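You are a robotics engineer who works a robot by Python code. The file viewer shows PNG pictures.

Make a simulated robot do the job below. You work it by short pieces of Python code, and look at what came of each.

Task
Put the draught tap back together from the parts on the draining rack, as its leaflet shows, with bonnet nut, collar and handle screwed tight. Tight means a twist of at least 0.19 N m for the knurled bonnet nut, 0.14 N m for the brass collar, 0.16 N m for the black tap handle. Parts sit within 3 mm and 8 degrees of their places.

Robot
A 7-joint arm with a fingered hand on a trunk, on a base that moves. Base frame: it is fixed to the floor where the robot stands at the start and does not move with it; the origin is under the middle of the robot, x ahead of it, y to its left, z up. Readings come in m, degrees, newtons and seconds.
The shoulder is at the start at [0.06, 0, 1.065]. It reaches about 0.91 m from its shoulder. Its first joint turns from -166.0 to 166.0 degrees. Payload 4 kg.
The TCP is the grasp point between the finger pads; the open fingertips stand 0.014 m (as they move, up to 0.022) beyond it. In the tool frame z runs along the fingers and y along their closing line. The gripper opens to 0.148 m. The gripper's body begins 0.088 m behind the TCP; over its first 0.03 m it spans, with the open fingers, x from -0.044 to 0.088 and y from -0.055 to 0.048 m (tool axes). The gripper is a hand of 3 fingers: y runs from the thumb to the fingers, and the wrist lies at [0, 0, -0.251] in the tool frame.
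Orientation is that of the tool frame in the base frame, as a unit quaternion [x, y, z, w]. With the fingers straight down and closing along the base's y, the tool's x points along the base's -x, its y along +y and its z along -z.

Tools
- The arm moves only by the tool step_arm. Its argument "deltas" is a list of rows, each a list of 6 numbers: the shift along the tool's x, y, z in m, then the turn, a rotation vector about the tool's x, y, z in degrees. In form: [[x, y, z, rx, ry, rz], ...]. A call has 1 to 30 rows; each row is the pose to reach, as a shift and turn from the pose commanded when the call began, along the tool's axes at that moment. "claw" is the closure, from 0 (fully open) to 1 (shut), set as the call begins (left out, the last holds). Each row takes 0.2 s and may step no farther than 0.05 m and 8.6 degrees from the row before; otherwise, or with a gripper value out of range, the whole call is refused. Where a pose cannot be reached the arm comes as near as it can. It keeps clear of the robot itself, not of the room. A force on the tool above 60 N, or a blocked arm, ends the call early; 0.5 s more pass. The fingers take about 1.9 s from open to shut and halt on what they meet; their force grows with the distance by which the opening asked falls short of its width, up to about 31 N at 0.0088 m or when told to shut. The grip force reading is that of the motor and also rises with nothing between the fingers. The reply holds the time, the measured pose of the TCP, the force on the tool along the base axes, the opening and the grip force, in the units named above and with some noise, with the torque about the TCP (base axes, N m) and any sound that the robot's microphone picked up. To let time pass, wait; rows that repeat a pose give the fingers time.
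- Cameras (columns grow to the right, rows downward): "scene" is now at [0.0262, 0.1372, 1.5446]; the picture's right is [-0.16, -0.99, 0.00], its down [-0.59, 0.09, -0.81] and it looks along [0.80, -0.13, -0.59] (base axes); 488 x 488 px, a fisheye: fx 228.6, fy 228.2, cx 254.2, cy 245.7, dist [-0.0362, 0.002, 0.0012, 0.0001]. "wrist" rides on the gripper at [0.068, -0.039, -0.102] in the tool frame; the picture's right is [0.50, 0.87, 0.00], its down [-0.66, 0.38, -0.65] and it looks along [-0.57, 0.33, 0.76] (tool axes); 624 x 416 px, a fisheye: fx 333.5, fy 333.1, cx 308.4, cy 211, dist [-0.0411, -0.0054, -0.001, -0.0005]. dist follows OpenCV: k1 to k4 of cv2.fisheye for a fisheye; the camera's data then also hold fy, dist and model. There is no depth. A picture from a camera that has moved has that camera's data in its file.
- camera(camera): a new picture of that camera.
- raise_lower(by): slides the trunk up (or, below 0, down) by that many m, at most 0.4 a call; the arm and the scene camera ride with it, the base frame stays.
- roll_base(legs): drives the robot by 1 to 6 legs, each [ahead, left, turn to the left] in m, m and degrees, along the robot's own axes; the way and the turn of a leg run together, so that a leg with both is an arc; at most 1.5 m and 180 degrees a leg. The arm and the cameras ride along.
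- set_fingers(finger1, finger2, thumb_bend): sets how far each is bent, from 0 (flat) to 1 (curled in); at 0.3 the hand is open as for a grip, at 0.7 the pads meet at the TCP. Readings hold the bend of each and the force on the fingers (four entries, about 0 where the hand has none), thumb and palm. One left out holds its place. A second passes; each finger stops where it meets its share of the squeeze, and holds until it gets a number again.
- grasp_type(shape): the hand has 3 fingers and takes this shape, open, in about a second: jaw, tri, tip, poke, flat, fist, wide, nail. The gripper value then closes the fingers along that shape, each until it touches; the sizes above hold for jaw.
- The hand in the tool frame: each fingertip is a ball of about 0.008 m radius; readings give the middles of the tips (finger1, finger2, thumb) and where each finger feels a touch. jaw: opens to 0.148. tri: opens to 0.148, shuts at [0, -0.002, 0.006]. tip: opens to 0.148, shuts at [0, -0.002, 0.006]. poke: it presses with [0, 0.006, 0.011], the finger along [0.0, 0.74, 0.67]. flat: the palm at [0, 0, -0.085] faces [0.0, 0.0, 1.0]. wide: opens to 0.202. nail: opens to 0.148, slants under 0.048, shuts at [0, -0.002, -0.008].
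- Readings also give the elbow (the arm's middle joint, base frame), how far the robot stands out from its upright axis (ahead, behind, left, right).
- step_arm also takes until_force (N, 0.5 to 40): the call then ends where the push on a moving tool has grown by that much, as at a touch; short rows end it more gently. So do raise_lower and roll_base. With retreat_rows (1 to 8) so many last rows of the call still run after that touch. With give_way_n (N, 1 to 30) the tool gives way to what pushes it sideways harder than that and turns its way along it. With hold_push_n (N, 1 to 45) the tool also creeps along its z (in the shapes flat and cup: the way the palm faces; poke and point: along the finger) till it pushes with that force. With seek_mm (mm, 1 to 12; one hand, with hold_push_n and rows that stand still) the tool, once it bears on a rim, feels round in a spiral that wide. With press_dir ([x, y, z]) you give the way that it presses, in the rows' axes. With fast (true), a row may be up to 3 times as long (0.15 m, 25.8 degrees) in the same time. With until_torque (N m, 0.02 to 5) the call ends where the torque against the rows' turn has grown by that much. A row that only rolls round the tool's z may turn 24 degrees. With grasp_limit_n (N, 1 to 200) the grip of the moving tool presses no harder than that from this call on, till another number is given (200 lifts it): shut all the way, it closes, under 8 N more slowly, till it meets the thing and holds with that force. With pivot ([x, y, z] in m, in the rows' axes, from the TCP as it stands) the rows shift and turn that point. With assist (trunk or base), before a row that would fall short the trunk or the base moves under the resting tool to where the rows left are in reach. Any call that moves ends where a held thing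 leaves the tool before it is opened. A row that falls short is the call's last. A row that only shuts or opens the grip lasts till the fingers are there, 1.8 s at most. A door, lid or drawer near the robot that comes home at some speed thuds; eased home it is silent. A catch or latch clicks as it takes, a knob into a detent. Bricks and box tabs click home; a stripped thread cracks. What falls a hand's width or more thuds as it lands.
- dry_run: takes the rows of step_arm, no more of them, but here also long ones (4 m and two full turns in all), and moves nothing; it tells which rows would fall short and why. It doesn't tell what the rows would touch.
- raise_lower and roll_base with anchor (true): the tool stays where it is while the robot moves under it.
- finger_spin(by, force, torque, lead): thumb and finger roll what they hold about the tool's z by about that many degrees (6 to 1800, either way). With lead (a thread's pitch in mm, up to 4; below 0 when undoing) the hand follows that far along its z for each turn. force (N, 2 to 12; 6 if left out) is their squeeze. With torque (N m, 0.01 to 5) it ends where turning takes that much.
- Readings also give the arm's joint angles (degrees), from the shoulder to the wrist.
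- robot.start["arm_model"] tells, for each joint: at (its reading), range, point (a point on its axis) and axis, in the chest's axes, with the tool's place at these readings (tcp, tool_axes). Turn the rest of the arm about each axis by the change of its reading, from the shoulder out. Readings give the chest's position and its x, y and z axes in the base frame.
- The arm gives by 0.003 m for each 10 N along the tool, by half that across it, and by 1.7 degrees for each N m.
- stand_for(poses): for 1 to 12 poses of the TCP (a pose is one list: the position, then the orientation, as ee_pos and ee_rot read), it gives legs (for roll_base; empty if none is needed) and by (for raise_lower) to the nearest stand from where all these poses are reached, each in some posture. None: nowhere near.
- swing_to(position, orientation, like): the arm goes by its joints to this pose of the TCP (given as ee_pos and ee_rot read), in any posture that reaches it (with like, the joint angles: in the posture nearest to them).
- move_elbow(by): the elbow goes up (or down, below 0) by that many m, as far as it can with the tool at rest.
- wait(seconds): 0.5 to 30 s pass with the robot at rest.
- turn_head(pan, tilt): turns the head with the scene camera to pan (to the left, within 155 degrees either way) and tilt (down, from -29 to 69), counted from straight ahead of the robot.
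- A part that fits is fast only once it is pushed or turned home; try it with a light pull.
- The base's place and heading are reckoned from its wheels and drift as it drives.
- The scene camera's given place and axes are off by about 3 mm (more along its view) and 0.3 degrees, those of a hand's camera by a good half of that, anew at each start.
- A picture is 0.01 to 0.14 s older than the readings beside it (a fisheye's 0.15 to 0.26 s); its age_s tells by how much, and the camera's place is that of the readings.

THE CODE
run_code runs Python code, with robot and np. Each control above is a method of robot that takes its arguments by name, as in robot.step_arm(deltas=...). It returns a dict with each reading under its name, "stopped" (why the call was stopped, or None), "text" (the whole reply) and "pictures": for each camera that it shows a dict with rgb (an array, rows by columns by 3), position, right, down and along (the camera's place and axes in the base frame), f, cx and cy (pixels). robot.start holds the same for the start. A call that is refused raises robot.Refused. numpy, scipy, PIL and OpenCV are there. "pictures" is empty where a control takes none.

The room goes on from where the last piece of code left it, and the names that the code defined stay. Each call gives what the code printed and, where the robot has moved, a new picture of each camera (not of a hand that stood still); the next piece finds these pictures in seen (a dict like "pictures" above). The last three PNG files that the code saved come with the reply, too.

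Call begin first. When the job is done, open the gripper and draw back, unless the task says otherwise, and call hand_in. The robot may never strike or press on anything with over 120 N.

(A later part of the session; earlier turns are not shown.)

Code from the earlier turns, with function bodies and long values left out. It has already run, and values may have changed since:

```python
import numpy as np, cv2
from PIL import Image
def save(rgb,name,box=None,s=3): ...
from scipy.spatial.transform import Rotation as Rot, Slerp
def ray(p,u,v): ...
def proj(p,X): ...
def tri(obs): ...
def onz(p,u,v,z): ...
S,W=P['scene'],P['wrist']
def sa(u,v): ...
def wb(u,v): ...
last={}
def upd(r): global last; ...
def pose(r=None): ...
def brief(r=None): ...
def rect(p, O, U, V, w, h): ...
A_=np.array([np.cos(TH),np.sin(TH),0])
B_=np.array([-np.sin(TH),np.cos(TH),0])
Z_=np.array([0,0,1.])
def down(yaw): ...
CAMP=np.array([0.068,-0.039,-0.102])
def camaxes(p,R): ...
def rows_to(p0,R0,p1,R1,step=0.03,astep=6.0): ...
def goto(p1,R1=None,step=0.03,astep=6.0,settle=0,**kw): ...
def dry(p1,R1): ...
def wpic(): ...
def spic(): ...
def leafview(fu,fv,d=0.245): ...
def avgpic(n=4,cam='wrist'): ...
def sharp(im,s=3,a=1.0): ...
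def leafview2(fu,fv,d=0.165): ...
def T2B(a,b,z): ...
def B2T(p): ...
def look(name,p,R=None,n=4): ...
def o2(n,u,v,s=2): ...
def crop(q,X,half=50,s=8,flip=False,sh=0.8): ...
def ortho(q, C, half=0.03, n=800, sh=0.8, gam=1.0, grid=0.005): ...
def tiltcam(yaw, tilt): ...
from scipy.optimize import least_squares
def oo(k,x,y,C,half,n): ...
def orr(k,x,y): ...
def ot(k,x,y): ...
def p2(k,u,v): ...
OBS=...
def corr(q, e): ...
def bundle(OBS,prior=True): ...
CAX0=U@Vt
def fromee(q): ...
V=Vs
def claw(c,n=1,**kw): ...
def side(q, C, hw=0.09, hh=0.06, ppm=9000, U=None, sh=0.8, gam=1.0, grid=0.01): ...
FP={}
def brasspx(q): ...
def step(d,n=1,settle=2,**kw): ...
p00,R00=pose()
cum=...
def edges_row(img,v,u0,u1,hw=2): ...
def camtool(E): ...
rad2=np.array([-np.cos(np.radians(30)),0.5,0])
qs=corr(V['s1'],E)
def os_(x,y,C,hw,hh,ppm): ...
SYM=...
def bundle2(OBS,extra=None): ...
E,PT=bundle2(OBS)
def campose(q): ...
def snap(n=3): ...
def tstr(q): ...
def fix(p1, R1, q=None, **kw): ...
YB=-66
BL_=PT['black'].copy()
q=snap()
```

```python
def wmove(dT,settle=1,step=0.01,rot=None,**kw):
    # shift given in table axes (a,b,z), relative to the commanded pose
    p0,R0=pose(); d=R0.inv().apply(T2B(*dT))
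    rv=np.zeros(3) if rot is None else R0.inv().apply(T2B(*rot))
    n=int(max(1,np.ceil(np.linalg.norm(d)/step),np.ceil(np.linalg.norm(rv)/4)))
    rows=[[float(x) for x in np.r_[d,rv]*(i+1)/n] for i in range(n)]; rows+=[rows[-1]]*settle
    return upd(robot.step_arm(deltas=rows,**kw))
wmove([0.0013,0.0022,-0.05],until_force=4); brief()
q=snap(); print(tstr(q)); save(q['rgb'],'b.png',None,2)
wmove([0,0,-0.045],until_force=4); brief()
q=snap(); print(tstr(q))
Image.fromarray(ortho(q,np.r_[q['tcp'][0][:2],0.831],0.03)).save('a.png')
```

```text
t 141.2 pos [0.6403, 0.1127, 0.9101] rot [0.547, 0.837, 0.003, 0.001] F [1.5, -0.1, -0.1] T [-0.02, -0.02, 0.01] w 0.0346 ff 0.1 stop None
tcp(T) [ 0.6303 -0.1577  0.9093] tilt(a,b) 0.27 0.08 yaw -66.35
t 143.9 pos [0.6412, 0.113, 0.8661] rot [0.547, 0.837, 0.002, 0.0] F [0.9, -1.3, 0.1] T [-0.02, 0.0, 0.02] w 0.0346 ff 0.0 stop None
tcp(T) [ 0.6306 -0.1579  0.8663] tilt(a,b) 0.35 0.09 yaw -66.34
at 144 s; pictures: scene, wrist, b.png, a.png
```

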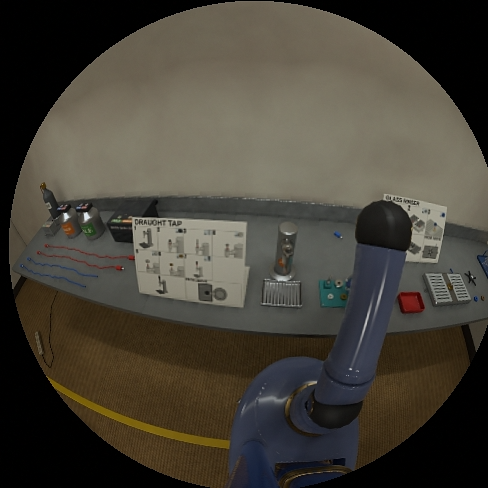

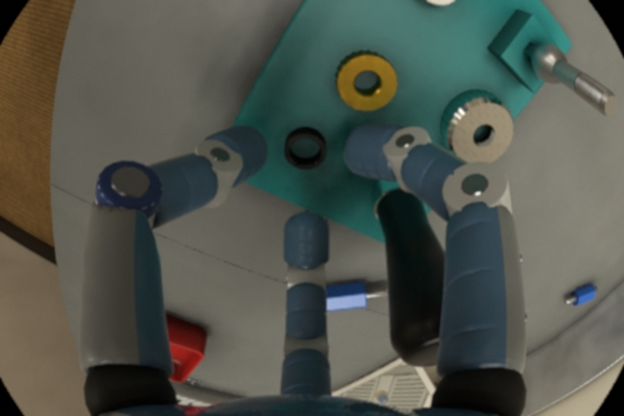

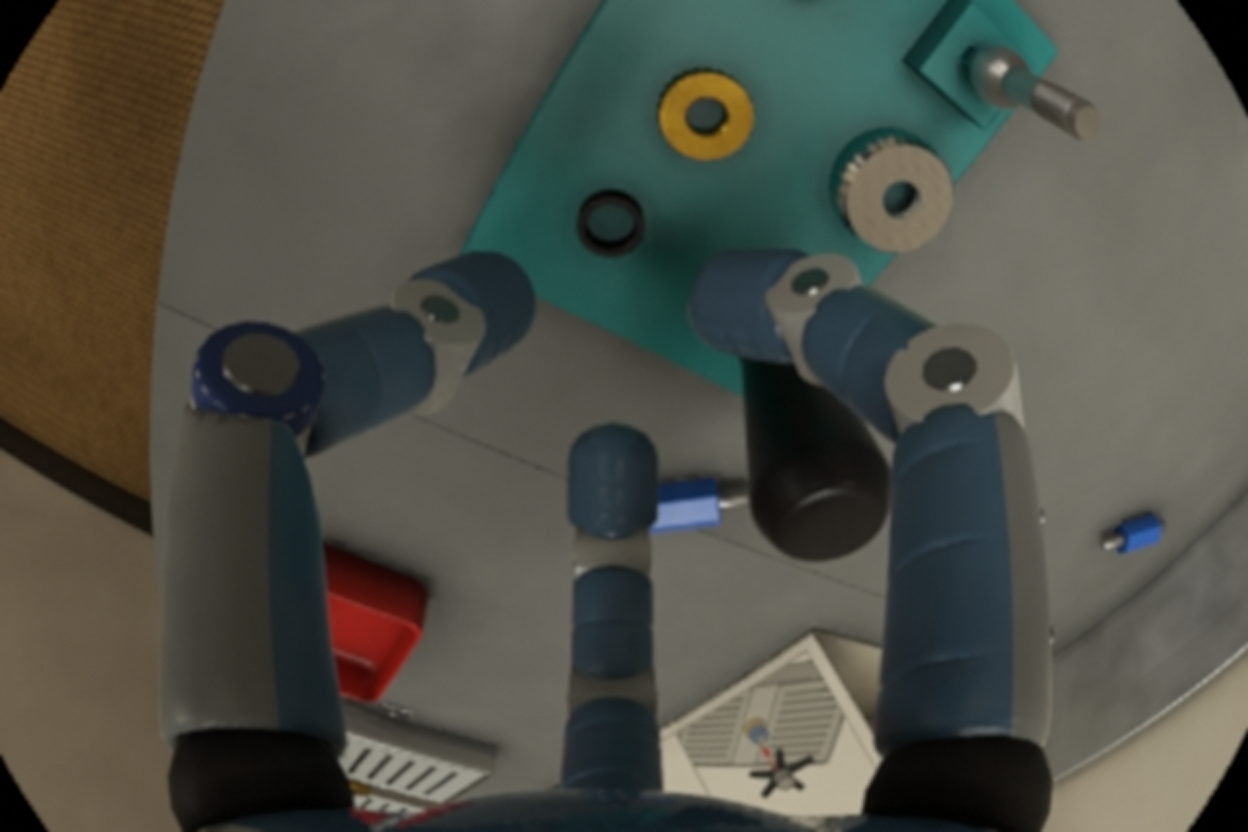

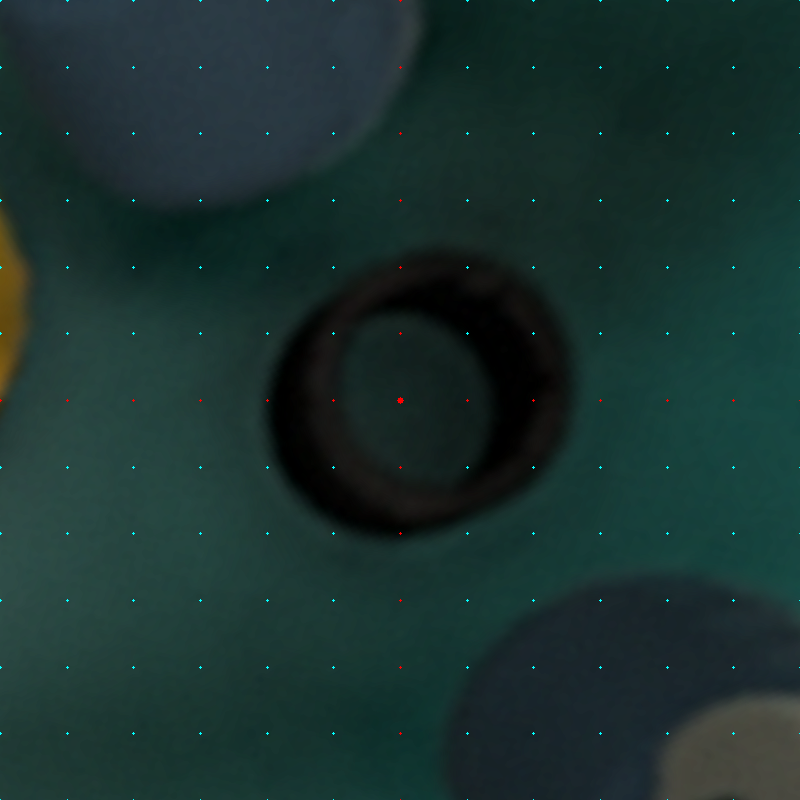

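```python
wmove([0.0005,-0.001,-0.018],until_force=3); brief()
r=wmove([0,0,-0.012],step=0.001,until_force=2.5); print(r['text'])
q=snap(); print(tstr(q)); print(last['mean force'])
Image.fromarray(ortho(q,np.r_[q['tcp'][0][:2],0.831],0.03)).save('a.png')
```

```text
t 145.5 pos [0.6428, 0.1125, 0.8469] rot [0.547, 0.837, 0.003, 0.001] F [0.4, 0.1, 0.1] T [0.02, 0.0, -0.02] w 0.0346 ff 0.1 stop None
time_s: 147.4
ee_pos: [0.6416, 0.1128, 0.8432]
ee_rot: [0.547, 0.837, 0.003, 0.002]
contact_force: [0.0, 0.7, 1.2]
ft_torque: [-0.04, 0.01, 0.02]
gripper_width: 0.0343
finger_force: 0.1
shape: tip
bend: [0.6, 0.6, 0.61]
finger forces: [0.2, 0.5, 0.1, 0.0, 0.3, 0.0]
fingertips: [[0.022, 0.0129, 0.0059], [-0.0223, 0.0133, 0.0061], [0.0001, -0.0258, 0.0059]]
touch: [-, [-0.0224, 0.0093, 0.0146], [-0.0011, -0.0272, 0.0147]]
joint angles: [1.4, 37.2, -28.9, 107.7, 26.5, 41.6, -45.1]
elbow: [0.4106, 0.182, 1.3121]
joints allow a turn about the tool's z of: [250.0, -200.0]
trunk travel left (down, up): [-0.5, 0.09]
robot x, y, heading: [0.1403, 0.0878, 24.2]
stands out: [0.526, 0.344, 0.334, 0.318]
chest position: [0.1402, 0.0861, 1.0653]
chest axes: [[0.9128, 0.4083, 0.0], [-0.4083, 0.9128, 0.0], [0.0, 0.0001, 1.0]]
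head pan, tilt: [5.1, 44.9]
stopped in row 7: the force on the tool changed by as much as was asked; the commanded pose now lies on the row's line, as far along as the tool got
tcp(T) [ 0.6329 -0.1586  0.8435] tilt(a,b) 0.27 -0.04 yaw -66.29
[-0.36, -0.43, 1.03]
at 148 s; pictures: scene, wrist, a.png
```

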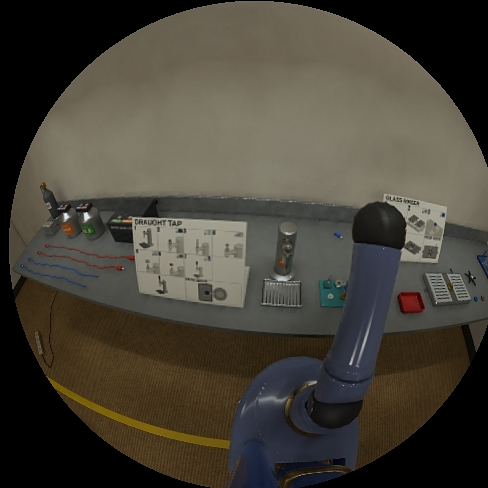

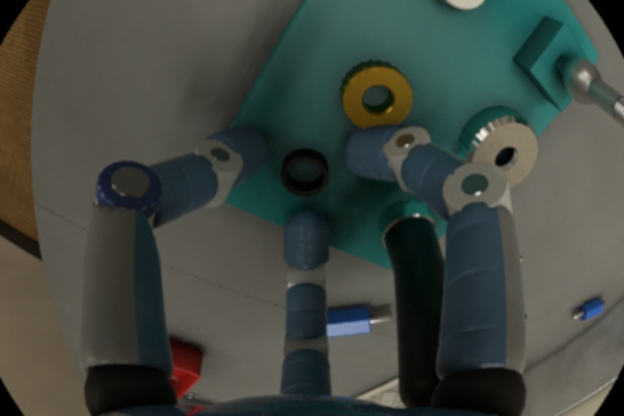

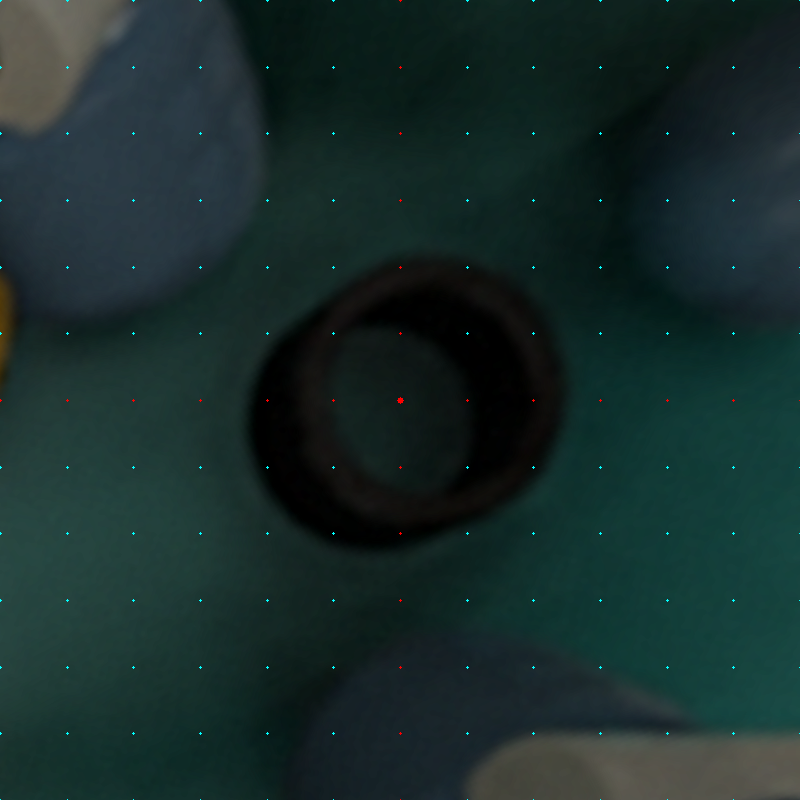

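```python
def hand(r=None):
    r=r or last
    print('w',r['gripper_width'],'ff',r['finger_force'],r['finger forces'],'tips',r['fingertips'],'touch',r.get('touch'),'F',r.get('mean force',r['contact_force']),'stop',r['stopped'])
r=claw(1.0,n=3,grasp_limit_n=4); hand()
q=snap(); hand(); print(tstr(q))
Image.fromarray(ortho(q,np.r_[q['tcp'][0][:2],0.8356],0.03,gam=0.6)).save('a.png')
```

```text
w 0.0114 ff 3.9 [3.5, 3.2, 0.1, 0.0, 2.5, 0.1] tips [[0.0132, 0.0069, 0.0072], [-0.0153, 0.0081, 0.0078], [-0.0003, -0.015, 0.0072]] touch [[0.0077, 0.0047, 0.0091], [-0.0095, 0.0063, 0.0083], [-0.0005, -0.0086, 0.0094]] F [-0.2, 0.48, 1.47] stop None
w 0.0137 ff 3.8 [4.5, 4.2, 0.1, 0.0, 3.2, 0.0] tips [[0.013, 0.0078, 0.006], [-0.0139, 0.0082, 0.0059], [-0.0009, -0.0137, 0.0062]] touch [[0.0077, 0.0056, 0.0075], [-0.0087, 0.0054, 0.0082], [-0.0014, -0.0092, 0.0073]] F [0.13, 0.45, 1.15] stop None
tcp(T) [ 0.633  -0.1586  0.8436] tilt(a,b) 0.30 -0.04 yaw -66.30
at 149 s; pictures: scene, wrist, a.png
```

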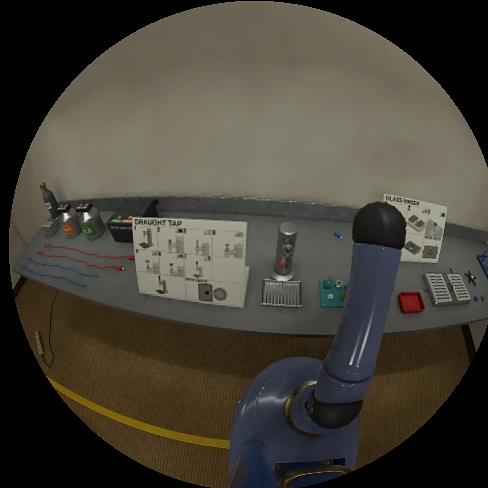

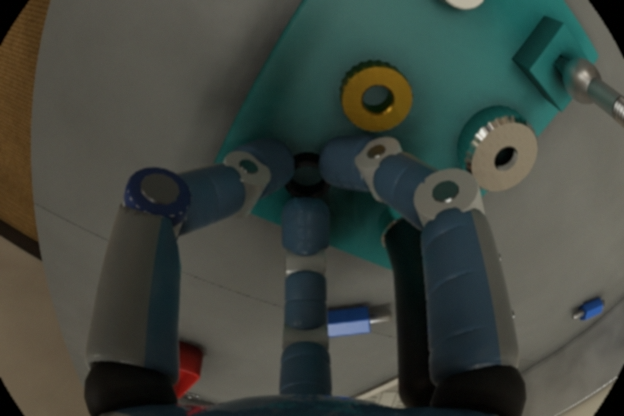

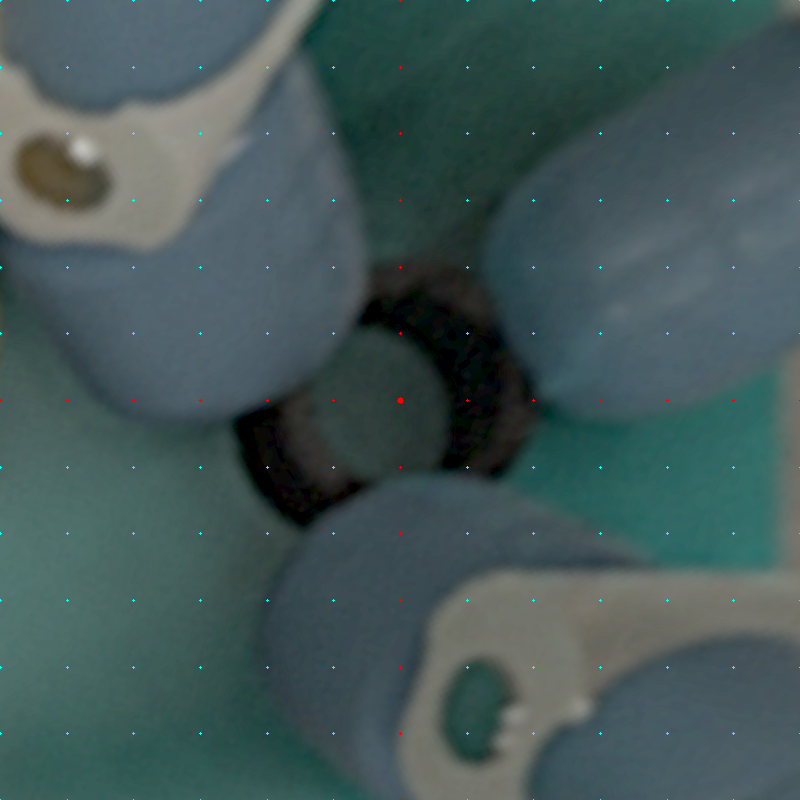

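```python
wmove([0,0,0.012],step=0.003); hand()
q=snap(); hand(); print(tstr(q))
def toolview(q,z,half=0.025,**kw):
    p,R=q['tcp']; return ortho(q,p+R.apply([0,0,z]),half,**kw)
Image.fromarray(toolview(q,0.0077,gam=0.6)).save('a.png')
```

```text
w 0.0137 ff 4.0 [3.6, 3.5, 0.0, 0.1, 3.1, 0.0] tips [[0.013, 0.0078, 0.006], [-0.0139, 0.0082, 0.0059], [-0.0009, -0.0137, 0.0062]] touch [[0.0075, 0.0052, 0.0081], [-0.0093, 0.0061, 0.0086], [-0.0004, -0.01, 0.0066]] F [0.0, -0.6, -0.8] stop None
w 0.0137 ff 4.5 [3.5, 3.5, 0.0, 0.0, 3.1, 0.1] tips [[0.013, 0.0078, 0.006], [-0.0139, 0.0082, 0.0059], [-0.0009, -0.0137, 0.0062]] touch [[0.0087, 0.0052, 0.0083], [-0.009, 0.0059, 0.0084], [-0.0007, -0.0099, 0.0061]] F [0.07, 0.08, 0.04] stop None
tcp(T) [ 0.6321 -0.1588  0.856 ] tilt(a,b) 0.38 0.05 yaw -66.33
at 151 s; pictures: scene, wrist, a.png
```

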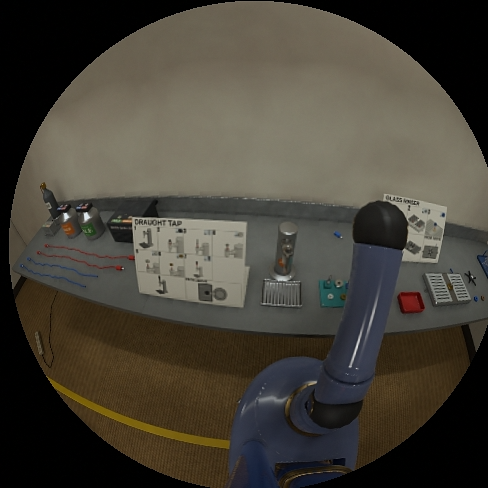

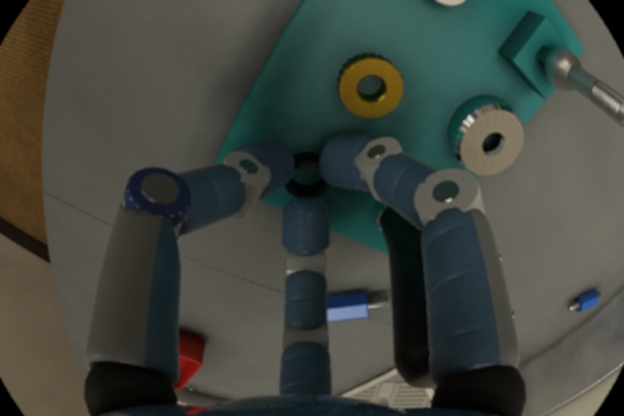

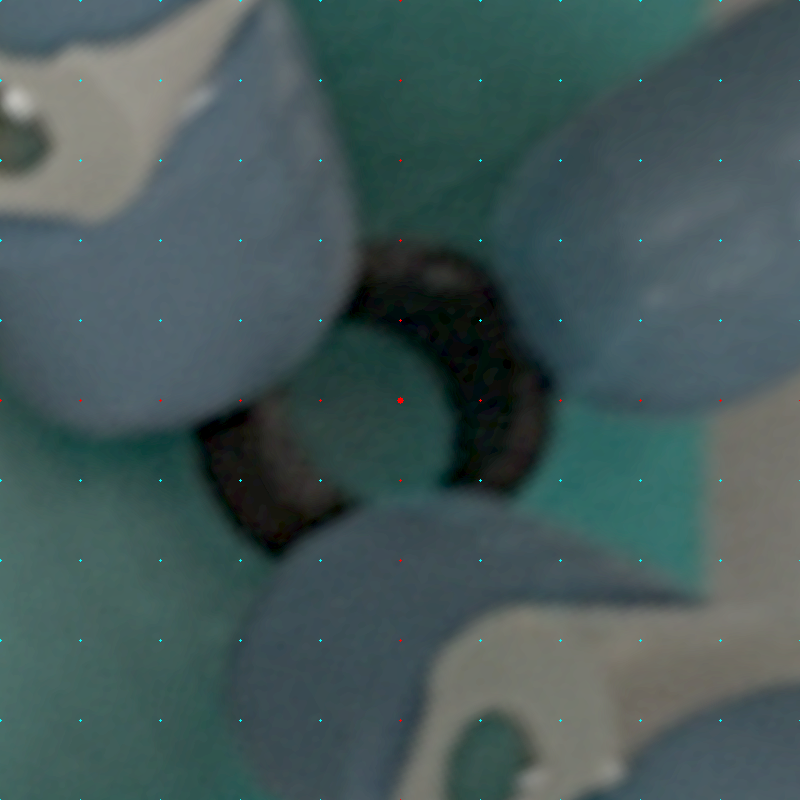

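```python
wmove([0,0,0.10],step=0.012); hand()
goto(T2B(0.632,-0.15,1.10),down(YB),step=0.02)
TAP=PT['tap'].copy()
goto(np.r_[TAP[:2],1.10],down(YB),step=0.02); hand()
fix(np.r_[TAP[:2],1.095],down(YB))
q=snap(6); print(tstr(q)); V['k1']=q
Image.fromarray(ortho(q,np.r_[q['tcp'][0][:2],TAP[2]],0.025,gam=0.7)).save('a.png')
Image.fromarray(toolview(q,0.0077,gam=0.6)).save('b.png')
```

```text
w 0.0137 ff 4.1 [3.6, 3.4, 0.1, 0.0, 3.0, 0.0] tips [[0.013, 0.0078, 0.006], [-0.0139, 0.0082, 0.0059], [-0.0009, -0.0137, 0.0062]] touch [[0.0087, 0.0045, 0.0082], [-0.0092, 0.0058, 0.0083], [0.0006, -0.0072, 0.0079]] F [-0.3, -0.4, -0.1] stop None
w 0.0024 ff 0.0 [0.0, 0.1, 0.0, 0.0, 0.0, 0.0] tips [[0.0087, 0.005, 0.0057], [-0.0101, 0.0063, 0.0058], [-0.0002, -0.0093, 0.0065]] touch None F [0.0, 0.6, 0.5] stop stopped in row 4: the held thing left the tool; the commanded pose is now the measured one
tcp(T) [0.6572 0.1175 1.0951] tilt(a,b) 0.19 -0.25 yaw -66.06
at 163 s; pictures: scene, wrist, a.png, b.png
```

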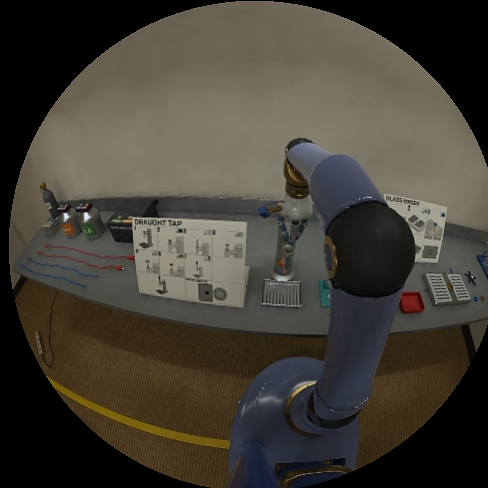

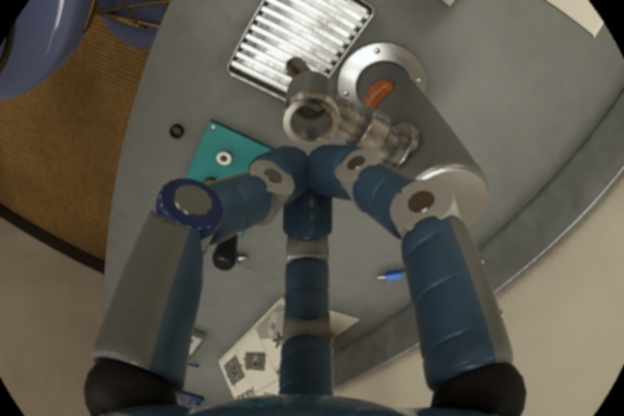

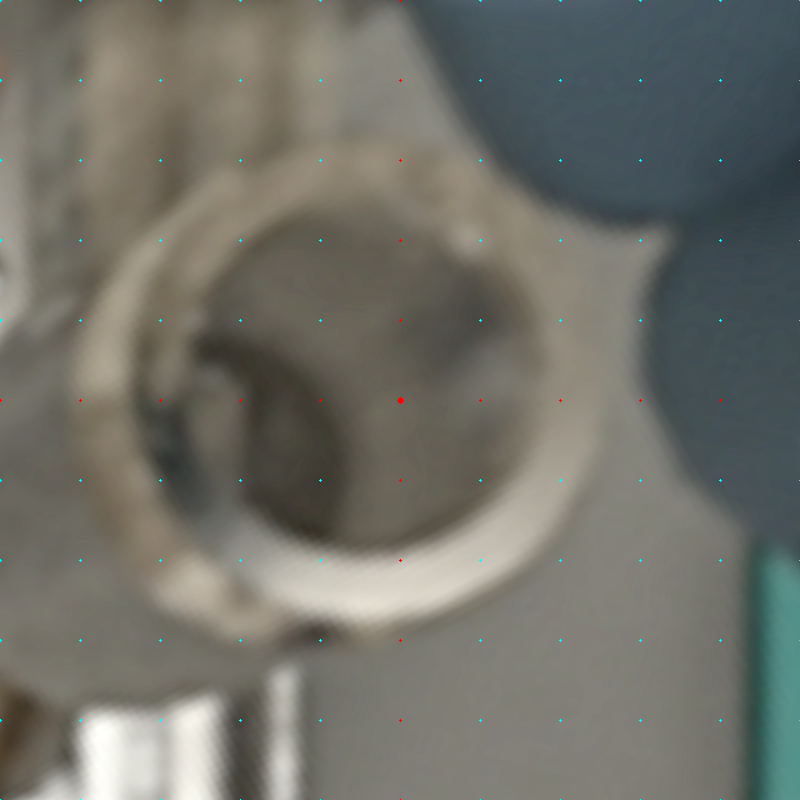

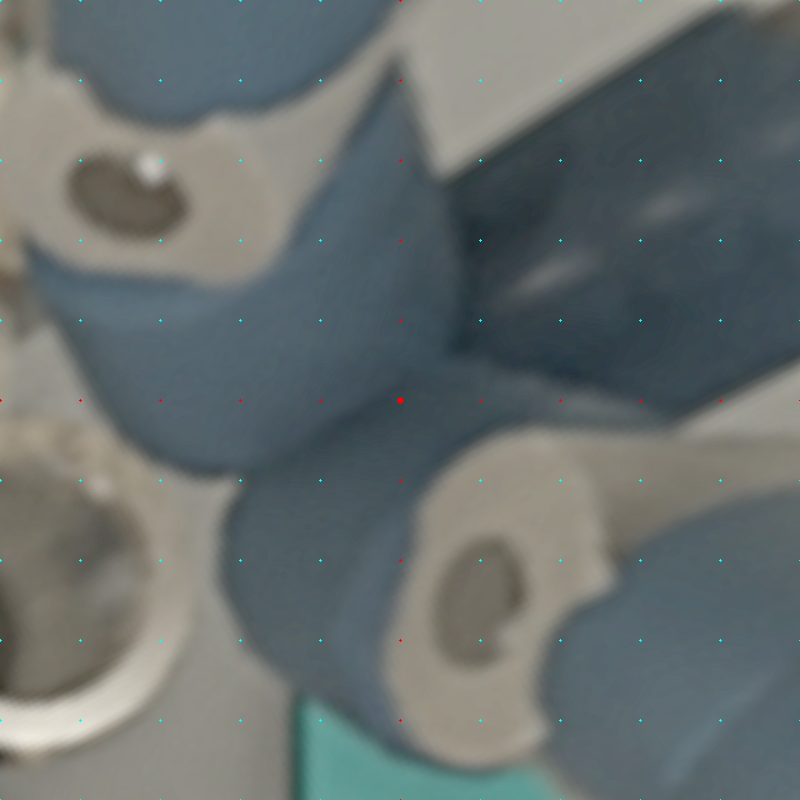

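```python
X=onz(q,177,131,0.826); print(B2T(X))
claw(0.3,grasp_limit_n=200)
goto(T2B(0.60,-0.02,1.10),down(-36))
goto(T2B(0.58,-0.06,0.97),down(-6))
q=snap(4); print(tstr(q)); V['d1']=q
save(q['rgb'],'a.png',None,2)
Image.fromarray(ortho(q,X,0.03,gam=0.8)).save('b.png')
```

```text
[ 0.5623 -0.0605  0.826 ]
tcp(T) [ 0.5818 -0.0586  0.9698] tilt(a,b) -0.19 -0.23 yaw -6.32
at 170 s; pictures: scene, wrist, a.png, b.png
```

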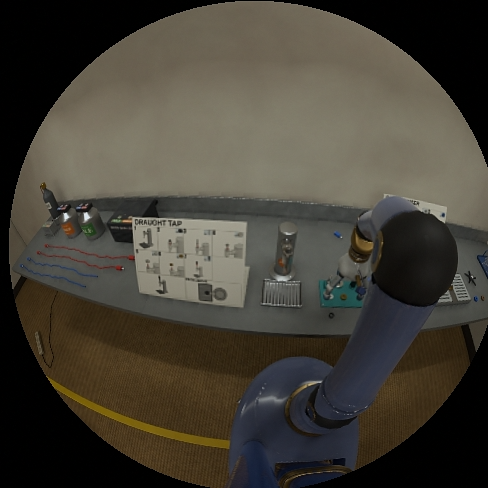

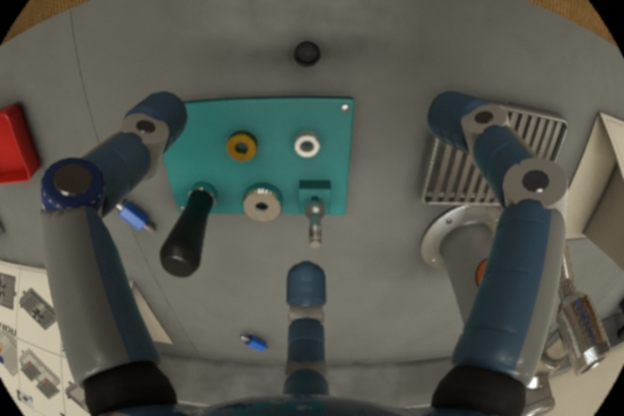

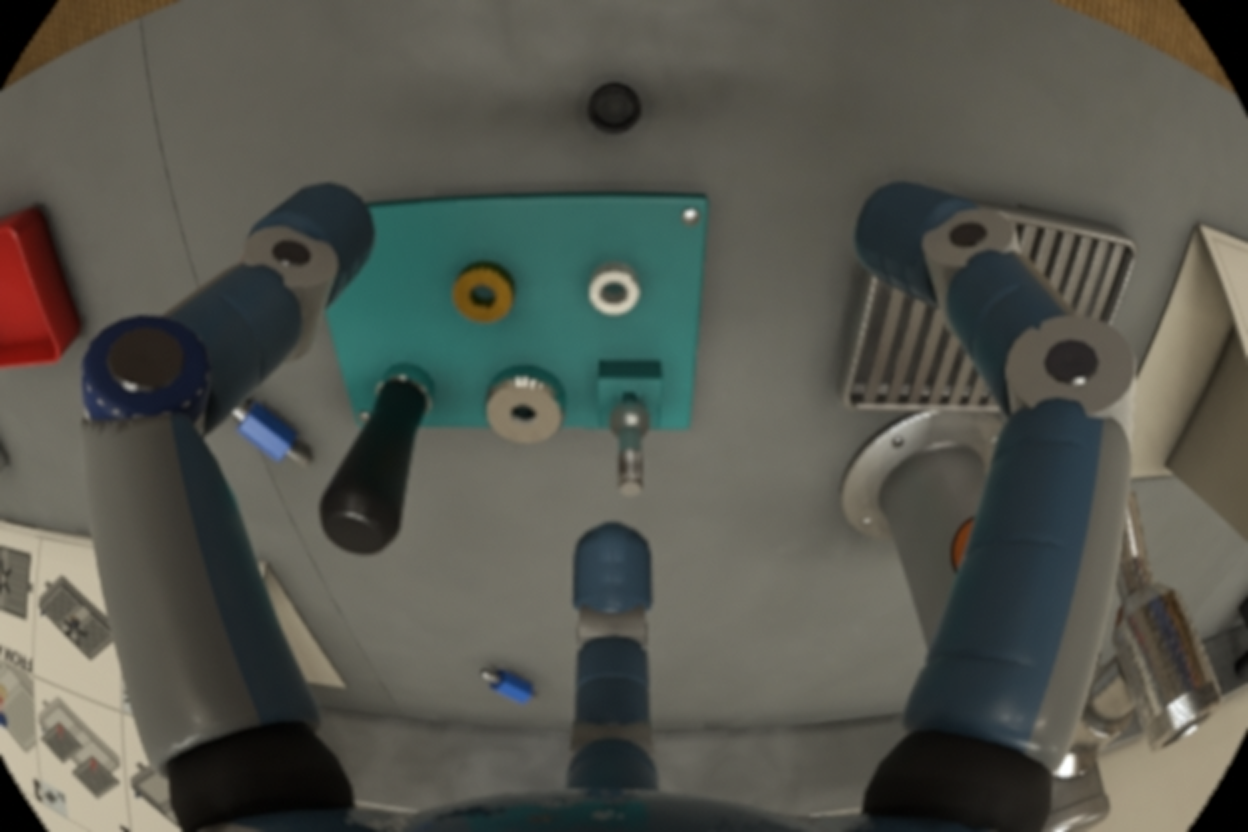

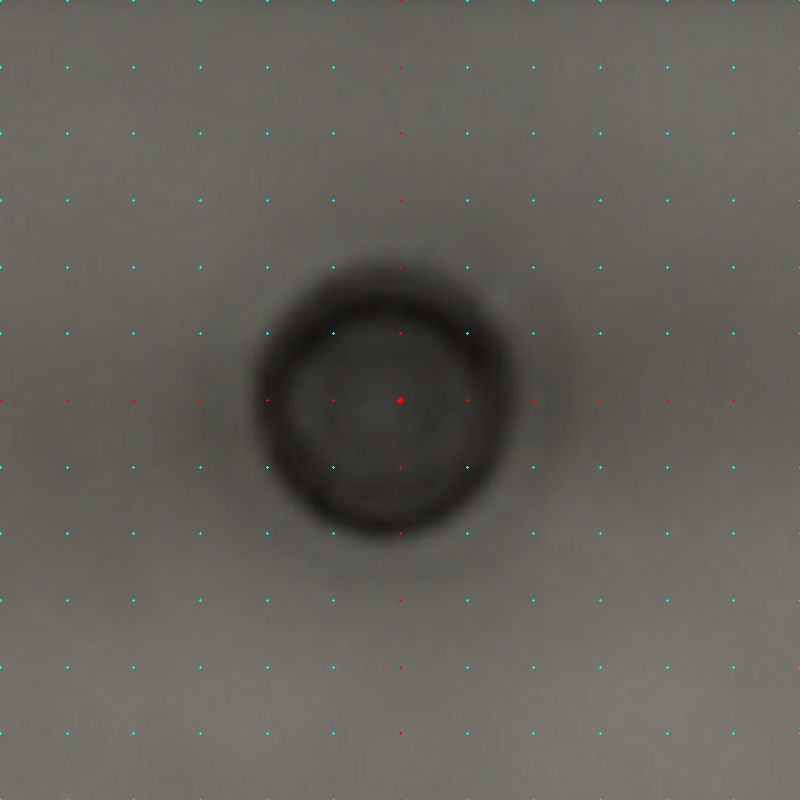

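```python
BK=T2B(0.5623,-0.0594,0.826)
upd(robot.grasp_type(shape='nail')); claw(0.78)
goto(np.r_[BK[:2],0.93],down(YB))
goto(np.r_[BK[:2],0.86],down(YB),until_force=4)
fix(np.r_[BK[:2],0.848],down(YB))
q=snap(8); print(tstr(q)); hand(); V['d2']=q
Image.fromarray(ortho(q,np.r_[q['tcp'][0][:2],0.8265],0.025,gam=0.6)).save('a.png')
```

```text
tcp(T) [ 0.564  -0.0593  0.8476] tilt(a,b) 0.07 0.12 yaw -65.76
w 0.0331 ff 0.0 [0.0, 0.1, 0.0, 0.0, 0.0, 0.0] tips [[0.0206, 0.0123, -0.008], [-0.0197, 0.0124, -0.0084], [-0.0002, -0.0249, -0.0085]] touch None F [0.12, 0.3, -0.46] stop None
at 181 s; pictures: scene, wrist, a.png
```

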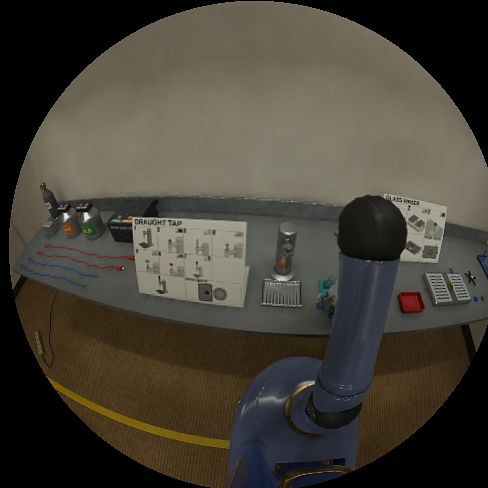

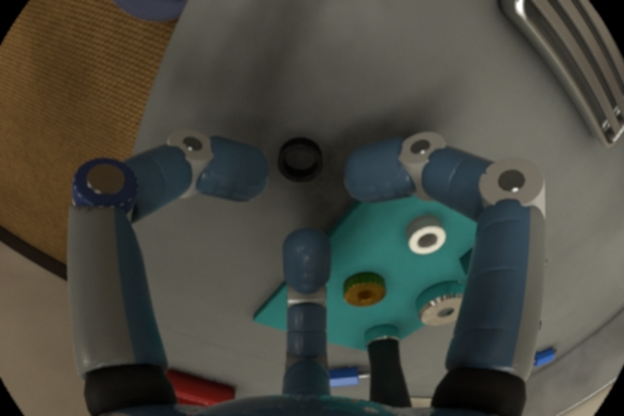

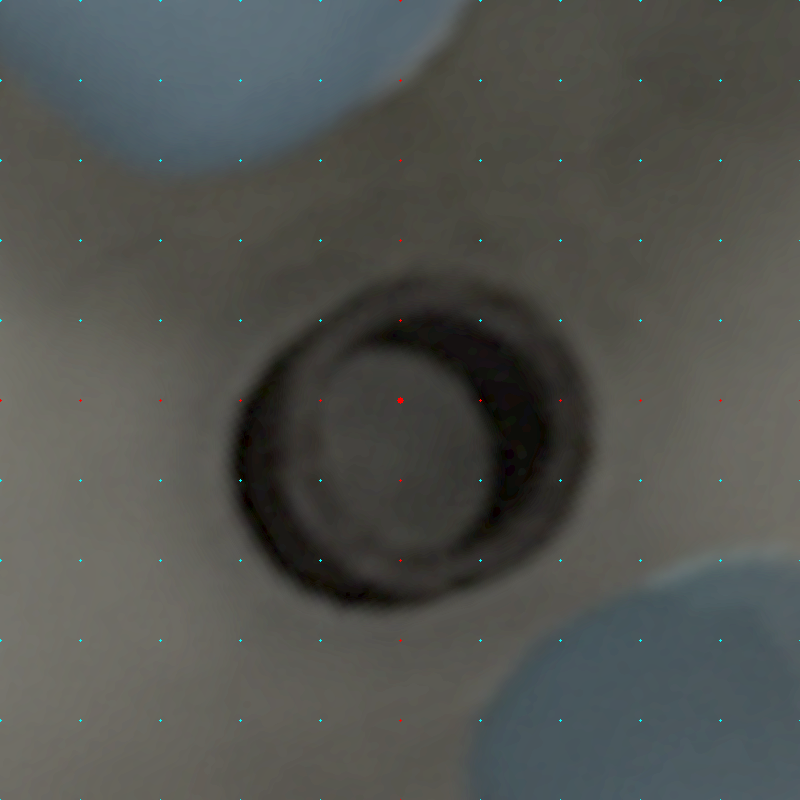

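```python
wmove([-0.0025,-0.0009,-0.016],until_force=3); brief()
r=wmove([0,0,-0.014],step=0.001,until_force=2.5); brief(); hand()
q=snap(4); print(tstr(q)); hand()
Image.fromarray(ortho(q,np.r_[q['tcp'][0][:2],0.8265],0.025,gam=0.6)).save('a.png')
```

```text
t 181.7 pos [0.5386, 0.1741, 0.8311] rot [0.543, 0.84, 0.001, -0.001] F [-0.1, 0.5, -0.1] T [-0.02, -0.04, 0.03] w 0.0331 ff 0.0 stop None
t 185.2 pos [0.5378, 0.1742, 0.8194] rot [0.543, 0.84, 0.001, -0.001] F [-0.7, -0.7, 1.8] T [0.01, 0.04, 0.02] w 0.0324 ff 0.0 stop stopped in row 15: the force on the tool changed by as much as was asked; the commanded pose now lies on the row's line, as far along as the tool got
w 0.0324 ff 0.0 [1.1, 0.5, 0.1, 0.0, 0.4, 0.0] tips [[0.0206, 0.0123, -0.008], [-0.0205, 0.0123, -0.0082], [-0.0002, -0.0249, -0.0085]] touch [[0.0178, 0.0094, 0.0004], [-0.0164, 0.0089, -0.0002], [0.0004, -0.0239, -0.0002]] F [-0.7, -0.7, 1.8] stop stopped in row 15: the force on the tool changed by as much as was asked; the commanded pose now lies on the row's line, as far along as the tool got
tcp(T) [ 0.5618 -0.0611  0.8204] tilt(a,b) 0.25 -0.03 yaw -65.72
w 0.0323 ff 0.0 [0.3, 1.1, 0.2, 0.0, 0.5, 0.0] tips [[0.0206, 0.0123, -0.008], [-0.0205, 0.0123, -0.0082], [-0.0002, -0.0249, -0.0085]] touch [None, [-0.0185, 0.0078, 0.0005], [0.0003, -0.0241, 0.0006]] F [0.04, 0.22, 2.12] stop None
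at 186 s; pictures: scene, wrist, a.png
```

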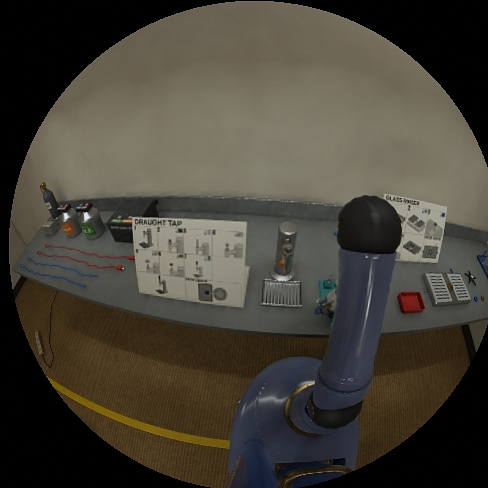

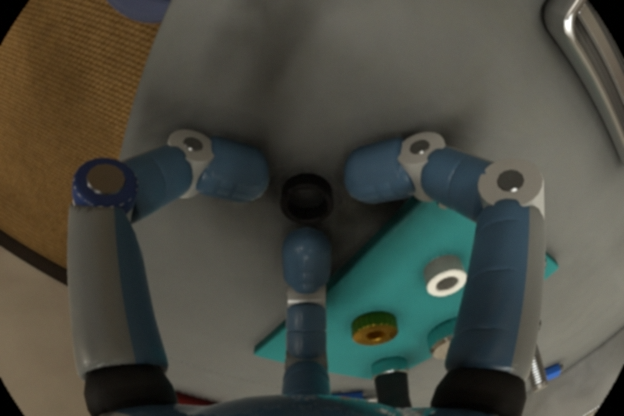

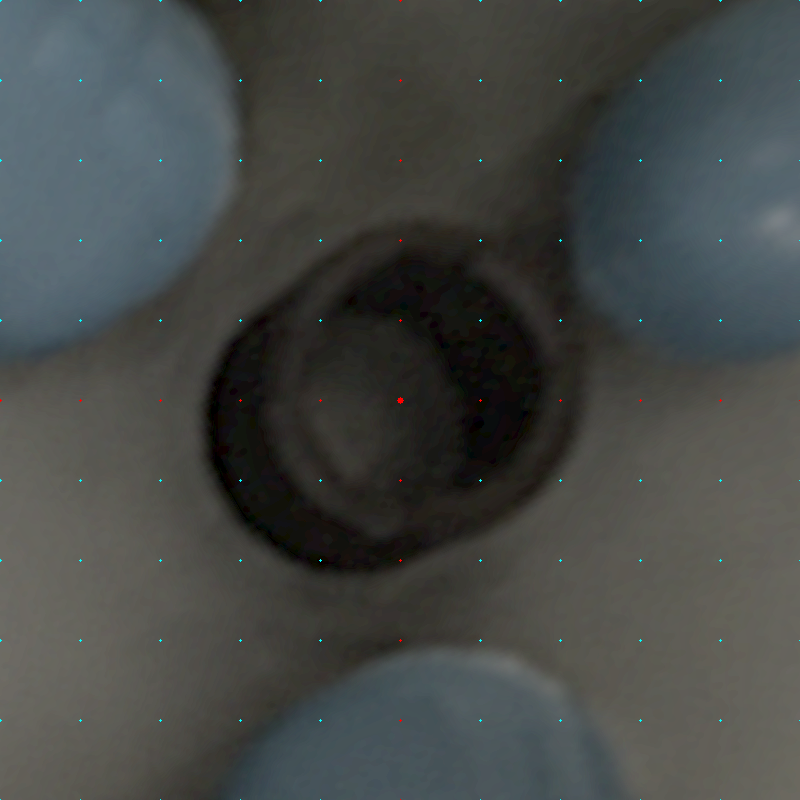

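```python
r=claw(1.0,n=4,grasp_limit_n=5,hold_push_n=3); hand()
q0=snap(4); hand(); print(tstr(q0))
wmove([0,0,0.007],step=0.003); hand()
q1=snap(4); hand()
upd(robot.wait(seconds=15)); hand()
q2=snap(4); hand()
Image.fromarray(np.hstack([toolview(q,-0.007,gam=0.55,n=600) for q in (q0,q1,q2)])).save('a.png')
```

```text
w 0.0181 ff 4.9 [3.4, 3.3, 0.0, 0.0, 2.6, 0.1] tips [[0.0126, 0.0091, -0.0086], [-0.0131, 0.0082, -0.0095], [0.0003, -0.0173, -0.009]] touch [[0.0092, 0.0046, -0.0079], [-0.0086, 0.0049, -0.0077], [0.0008, -0.0105, -0.0095]] F [-0.15, 0.09, 2.29] stop None
w 0.0172 ff 5.3 [4.4, 3.5, 0.1, 0.0, 4.4, 0.0] tips [[0.0126, 0.0091, -0.0086], [-0.0131, 0.0082, -0.0095], [0.0003, -0.0163, -0.009]] touch [[0.0091, 0.0042, -0.0081], [-0.0088, 0.0047, -0.0075], [0.0012, -0.0121, -0.0067]] F [0.11, -0.02, 1.38] stop None
tcp(T) [ 0.5619 -0.0614  0.8199] tilt(a,b) 0.18 0.02 yaw -65.79
w 0.0167 ff 5.1 [3.8, 3.2, 0.1, 0.0, 3.4, 0.1] tips [[0.0143, 0.0077, -0.0089], [-0.0131, 0.0082, -0.0095], [0.0003, -0.0163, -0.009]] touch [[0.0093, 0.0038, -0.0084], [-0.0079, 0.0039, -0.0089], [0.0012, -0.0107, -0.0092]] F [0.4, 0.1, -0.1] stop None
w 0.0167 ff 4.7 [3.8, 3.3, 0.0, 0.0, 3.5, 0.0] tips [[0.0143, 0.0077, -0.0089], [-0.0131, 0.0082, -0.0095], [0.0003, -0.0163, -0.009]] touch [[0.0091, 0.0041, -0.0094], [-0.0079, 0.0041, -0.0091], [0.0005, -0.0106, -0.0091]] F [0.26, 0.2, 0.38] stop None
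w 0.017 ff 5.2 [4.0, 3.7, 0.0, 0.1, 3.8, 0.0] tips [[0.0138, 0.0073, -0.0085], [-0.0123, 0.0068, -0.0089], [-0.0004, -0.0174, -0.0089]] touch [[0.0093, 0.0029, -0.0082], [-0.0088, 0.0047, -0.0092], [0.0012, -0.0108, -0.0088]] F [0.02, 0.07, -0.1] stop None
w 0.017 ff 4.4 [3.9, 3.8, 0.1, 0.0, 3.9, 0.0] tips [[0.0138, 0.0073, -0.0085], [-0.0123, 0.0068, -0.0089], [-0.0004, -0.0174, -0.0089]] touch [[0.0089, 0.0026, -0.0088], [-0.0078, 0.0038, -0.0091], [0.0007, -0.0106, -0.0091]] F [0.17, -0.11, 0.18] stop None
at 204 s; pictures: scene, wrist, a.png
```

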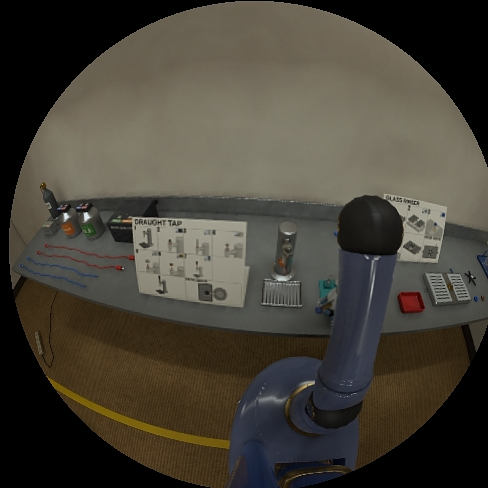

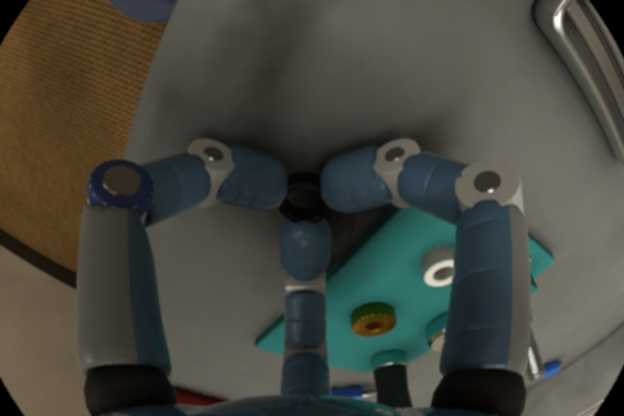

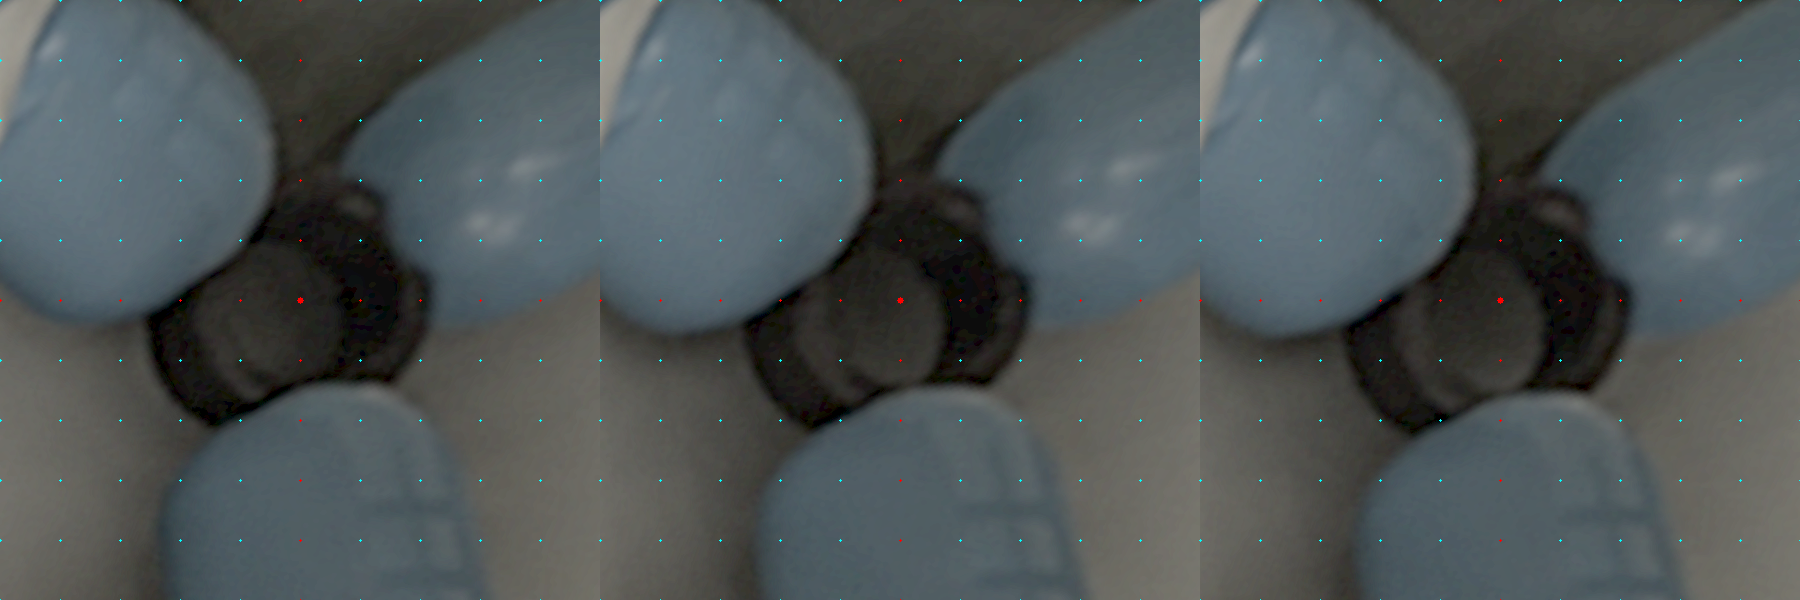

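```python
for d in ([0,0.04,0],[0,-0.04,0],[-0.02,0,0.01],[0.02,0,-0.01]):
    wmove(d,step=0.015,settle=1); hand()
q3=snap(4); hand()
Image.fromarray(np.hstack([toolview(q,-0.007,gam=0.55,n=600) for q in (q1,q2,q3)])).save('a.png')
```

```text
w 0.0167 ff 5.1 [3.5, 3.1, 0.0, 0.0, 3.9, 0.0] tips [[0.0138, 0.0073, -0.0085], [-0.0132, 0.0077, -0.0083], [-0.0007, -0.0162, -0.0086]] touch [[0.0095, 0.003, -0.0096], [-0.0083, 0.0039, -0.0094], [0.0018, -0.0112, -0.0086]] F [0.4, 0.5, 0.6] stop None
w 0.0167 ff 5.2 [3.6, 3.1, 0.1, 0.1, 3.8, 0.0] tips [[0.0138, 0.0073, -0.0085], [-0.0132, 0.0077, -0.0083], [-0.0007, -0.0162, -0.0086]] touch [[0.0089, 0.0032, -0.0101], [-0.0086, 0.004, -0.0088], [0.0004, -0.0116, -0.0089]] F [-0.4, -0.2, -0.8] stop None
w 0.0167 ff 4.9 [3.5, 3.1, 0.0, 0.0, 3.9, 0.0] tips [[0.0138, 0.0073, -0.0085], [-0.0133, 0.0067, -0.0084], [-0.0007, -0.0162, -0.0086]] touch [[0.0084, 0.0031, -0.0089], [-0.0085, 0.0046, -0.0087], [0.0007, -0.011, -0.009]] F [0.1, 0.9, -0.5] stop None
w 0.0165 ff 4.9 [3.6, 3.4, 0.0, 0.0, 4.0, 0.1] tips [[0.0135, 0.0064, -0.0086], [-0.0133, 0.0067, -0.0084], [-0.0007, -0.0162, -0.0086]] touch [[0.0101, 0.0028, -0.008], [-0.0067, 0.004, -0.0089], [0.0011, -0.011, -0.0088]] F [-0.2, -0.5, 0.6] stop None
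w 0.0164 ff 4.5 [3.8, 3.2, 0.0, 0.0, 3.9, 0.1] tips [[0.0136, 0.0067, -0.0088], [-0.0133, 0.0074, -0.0079], [-0.0007, -0.0162, -0.0086]] touch [[0.0089, 0.0028, -0.0087], [-0.0078, 0.0038, -0.0081], [0.0016, -0.0093, -0.0089]] F [0.23, -0.33, -0.05] stop None
at 209 s; pictures: scene, wrist, a.png
```

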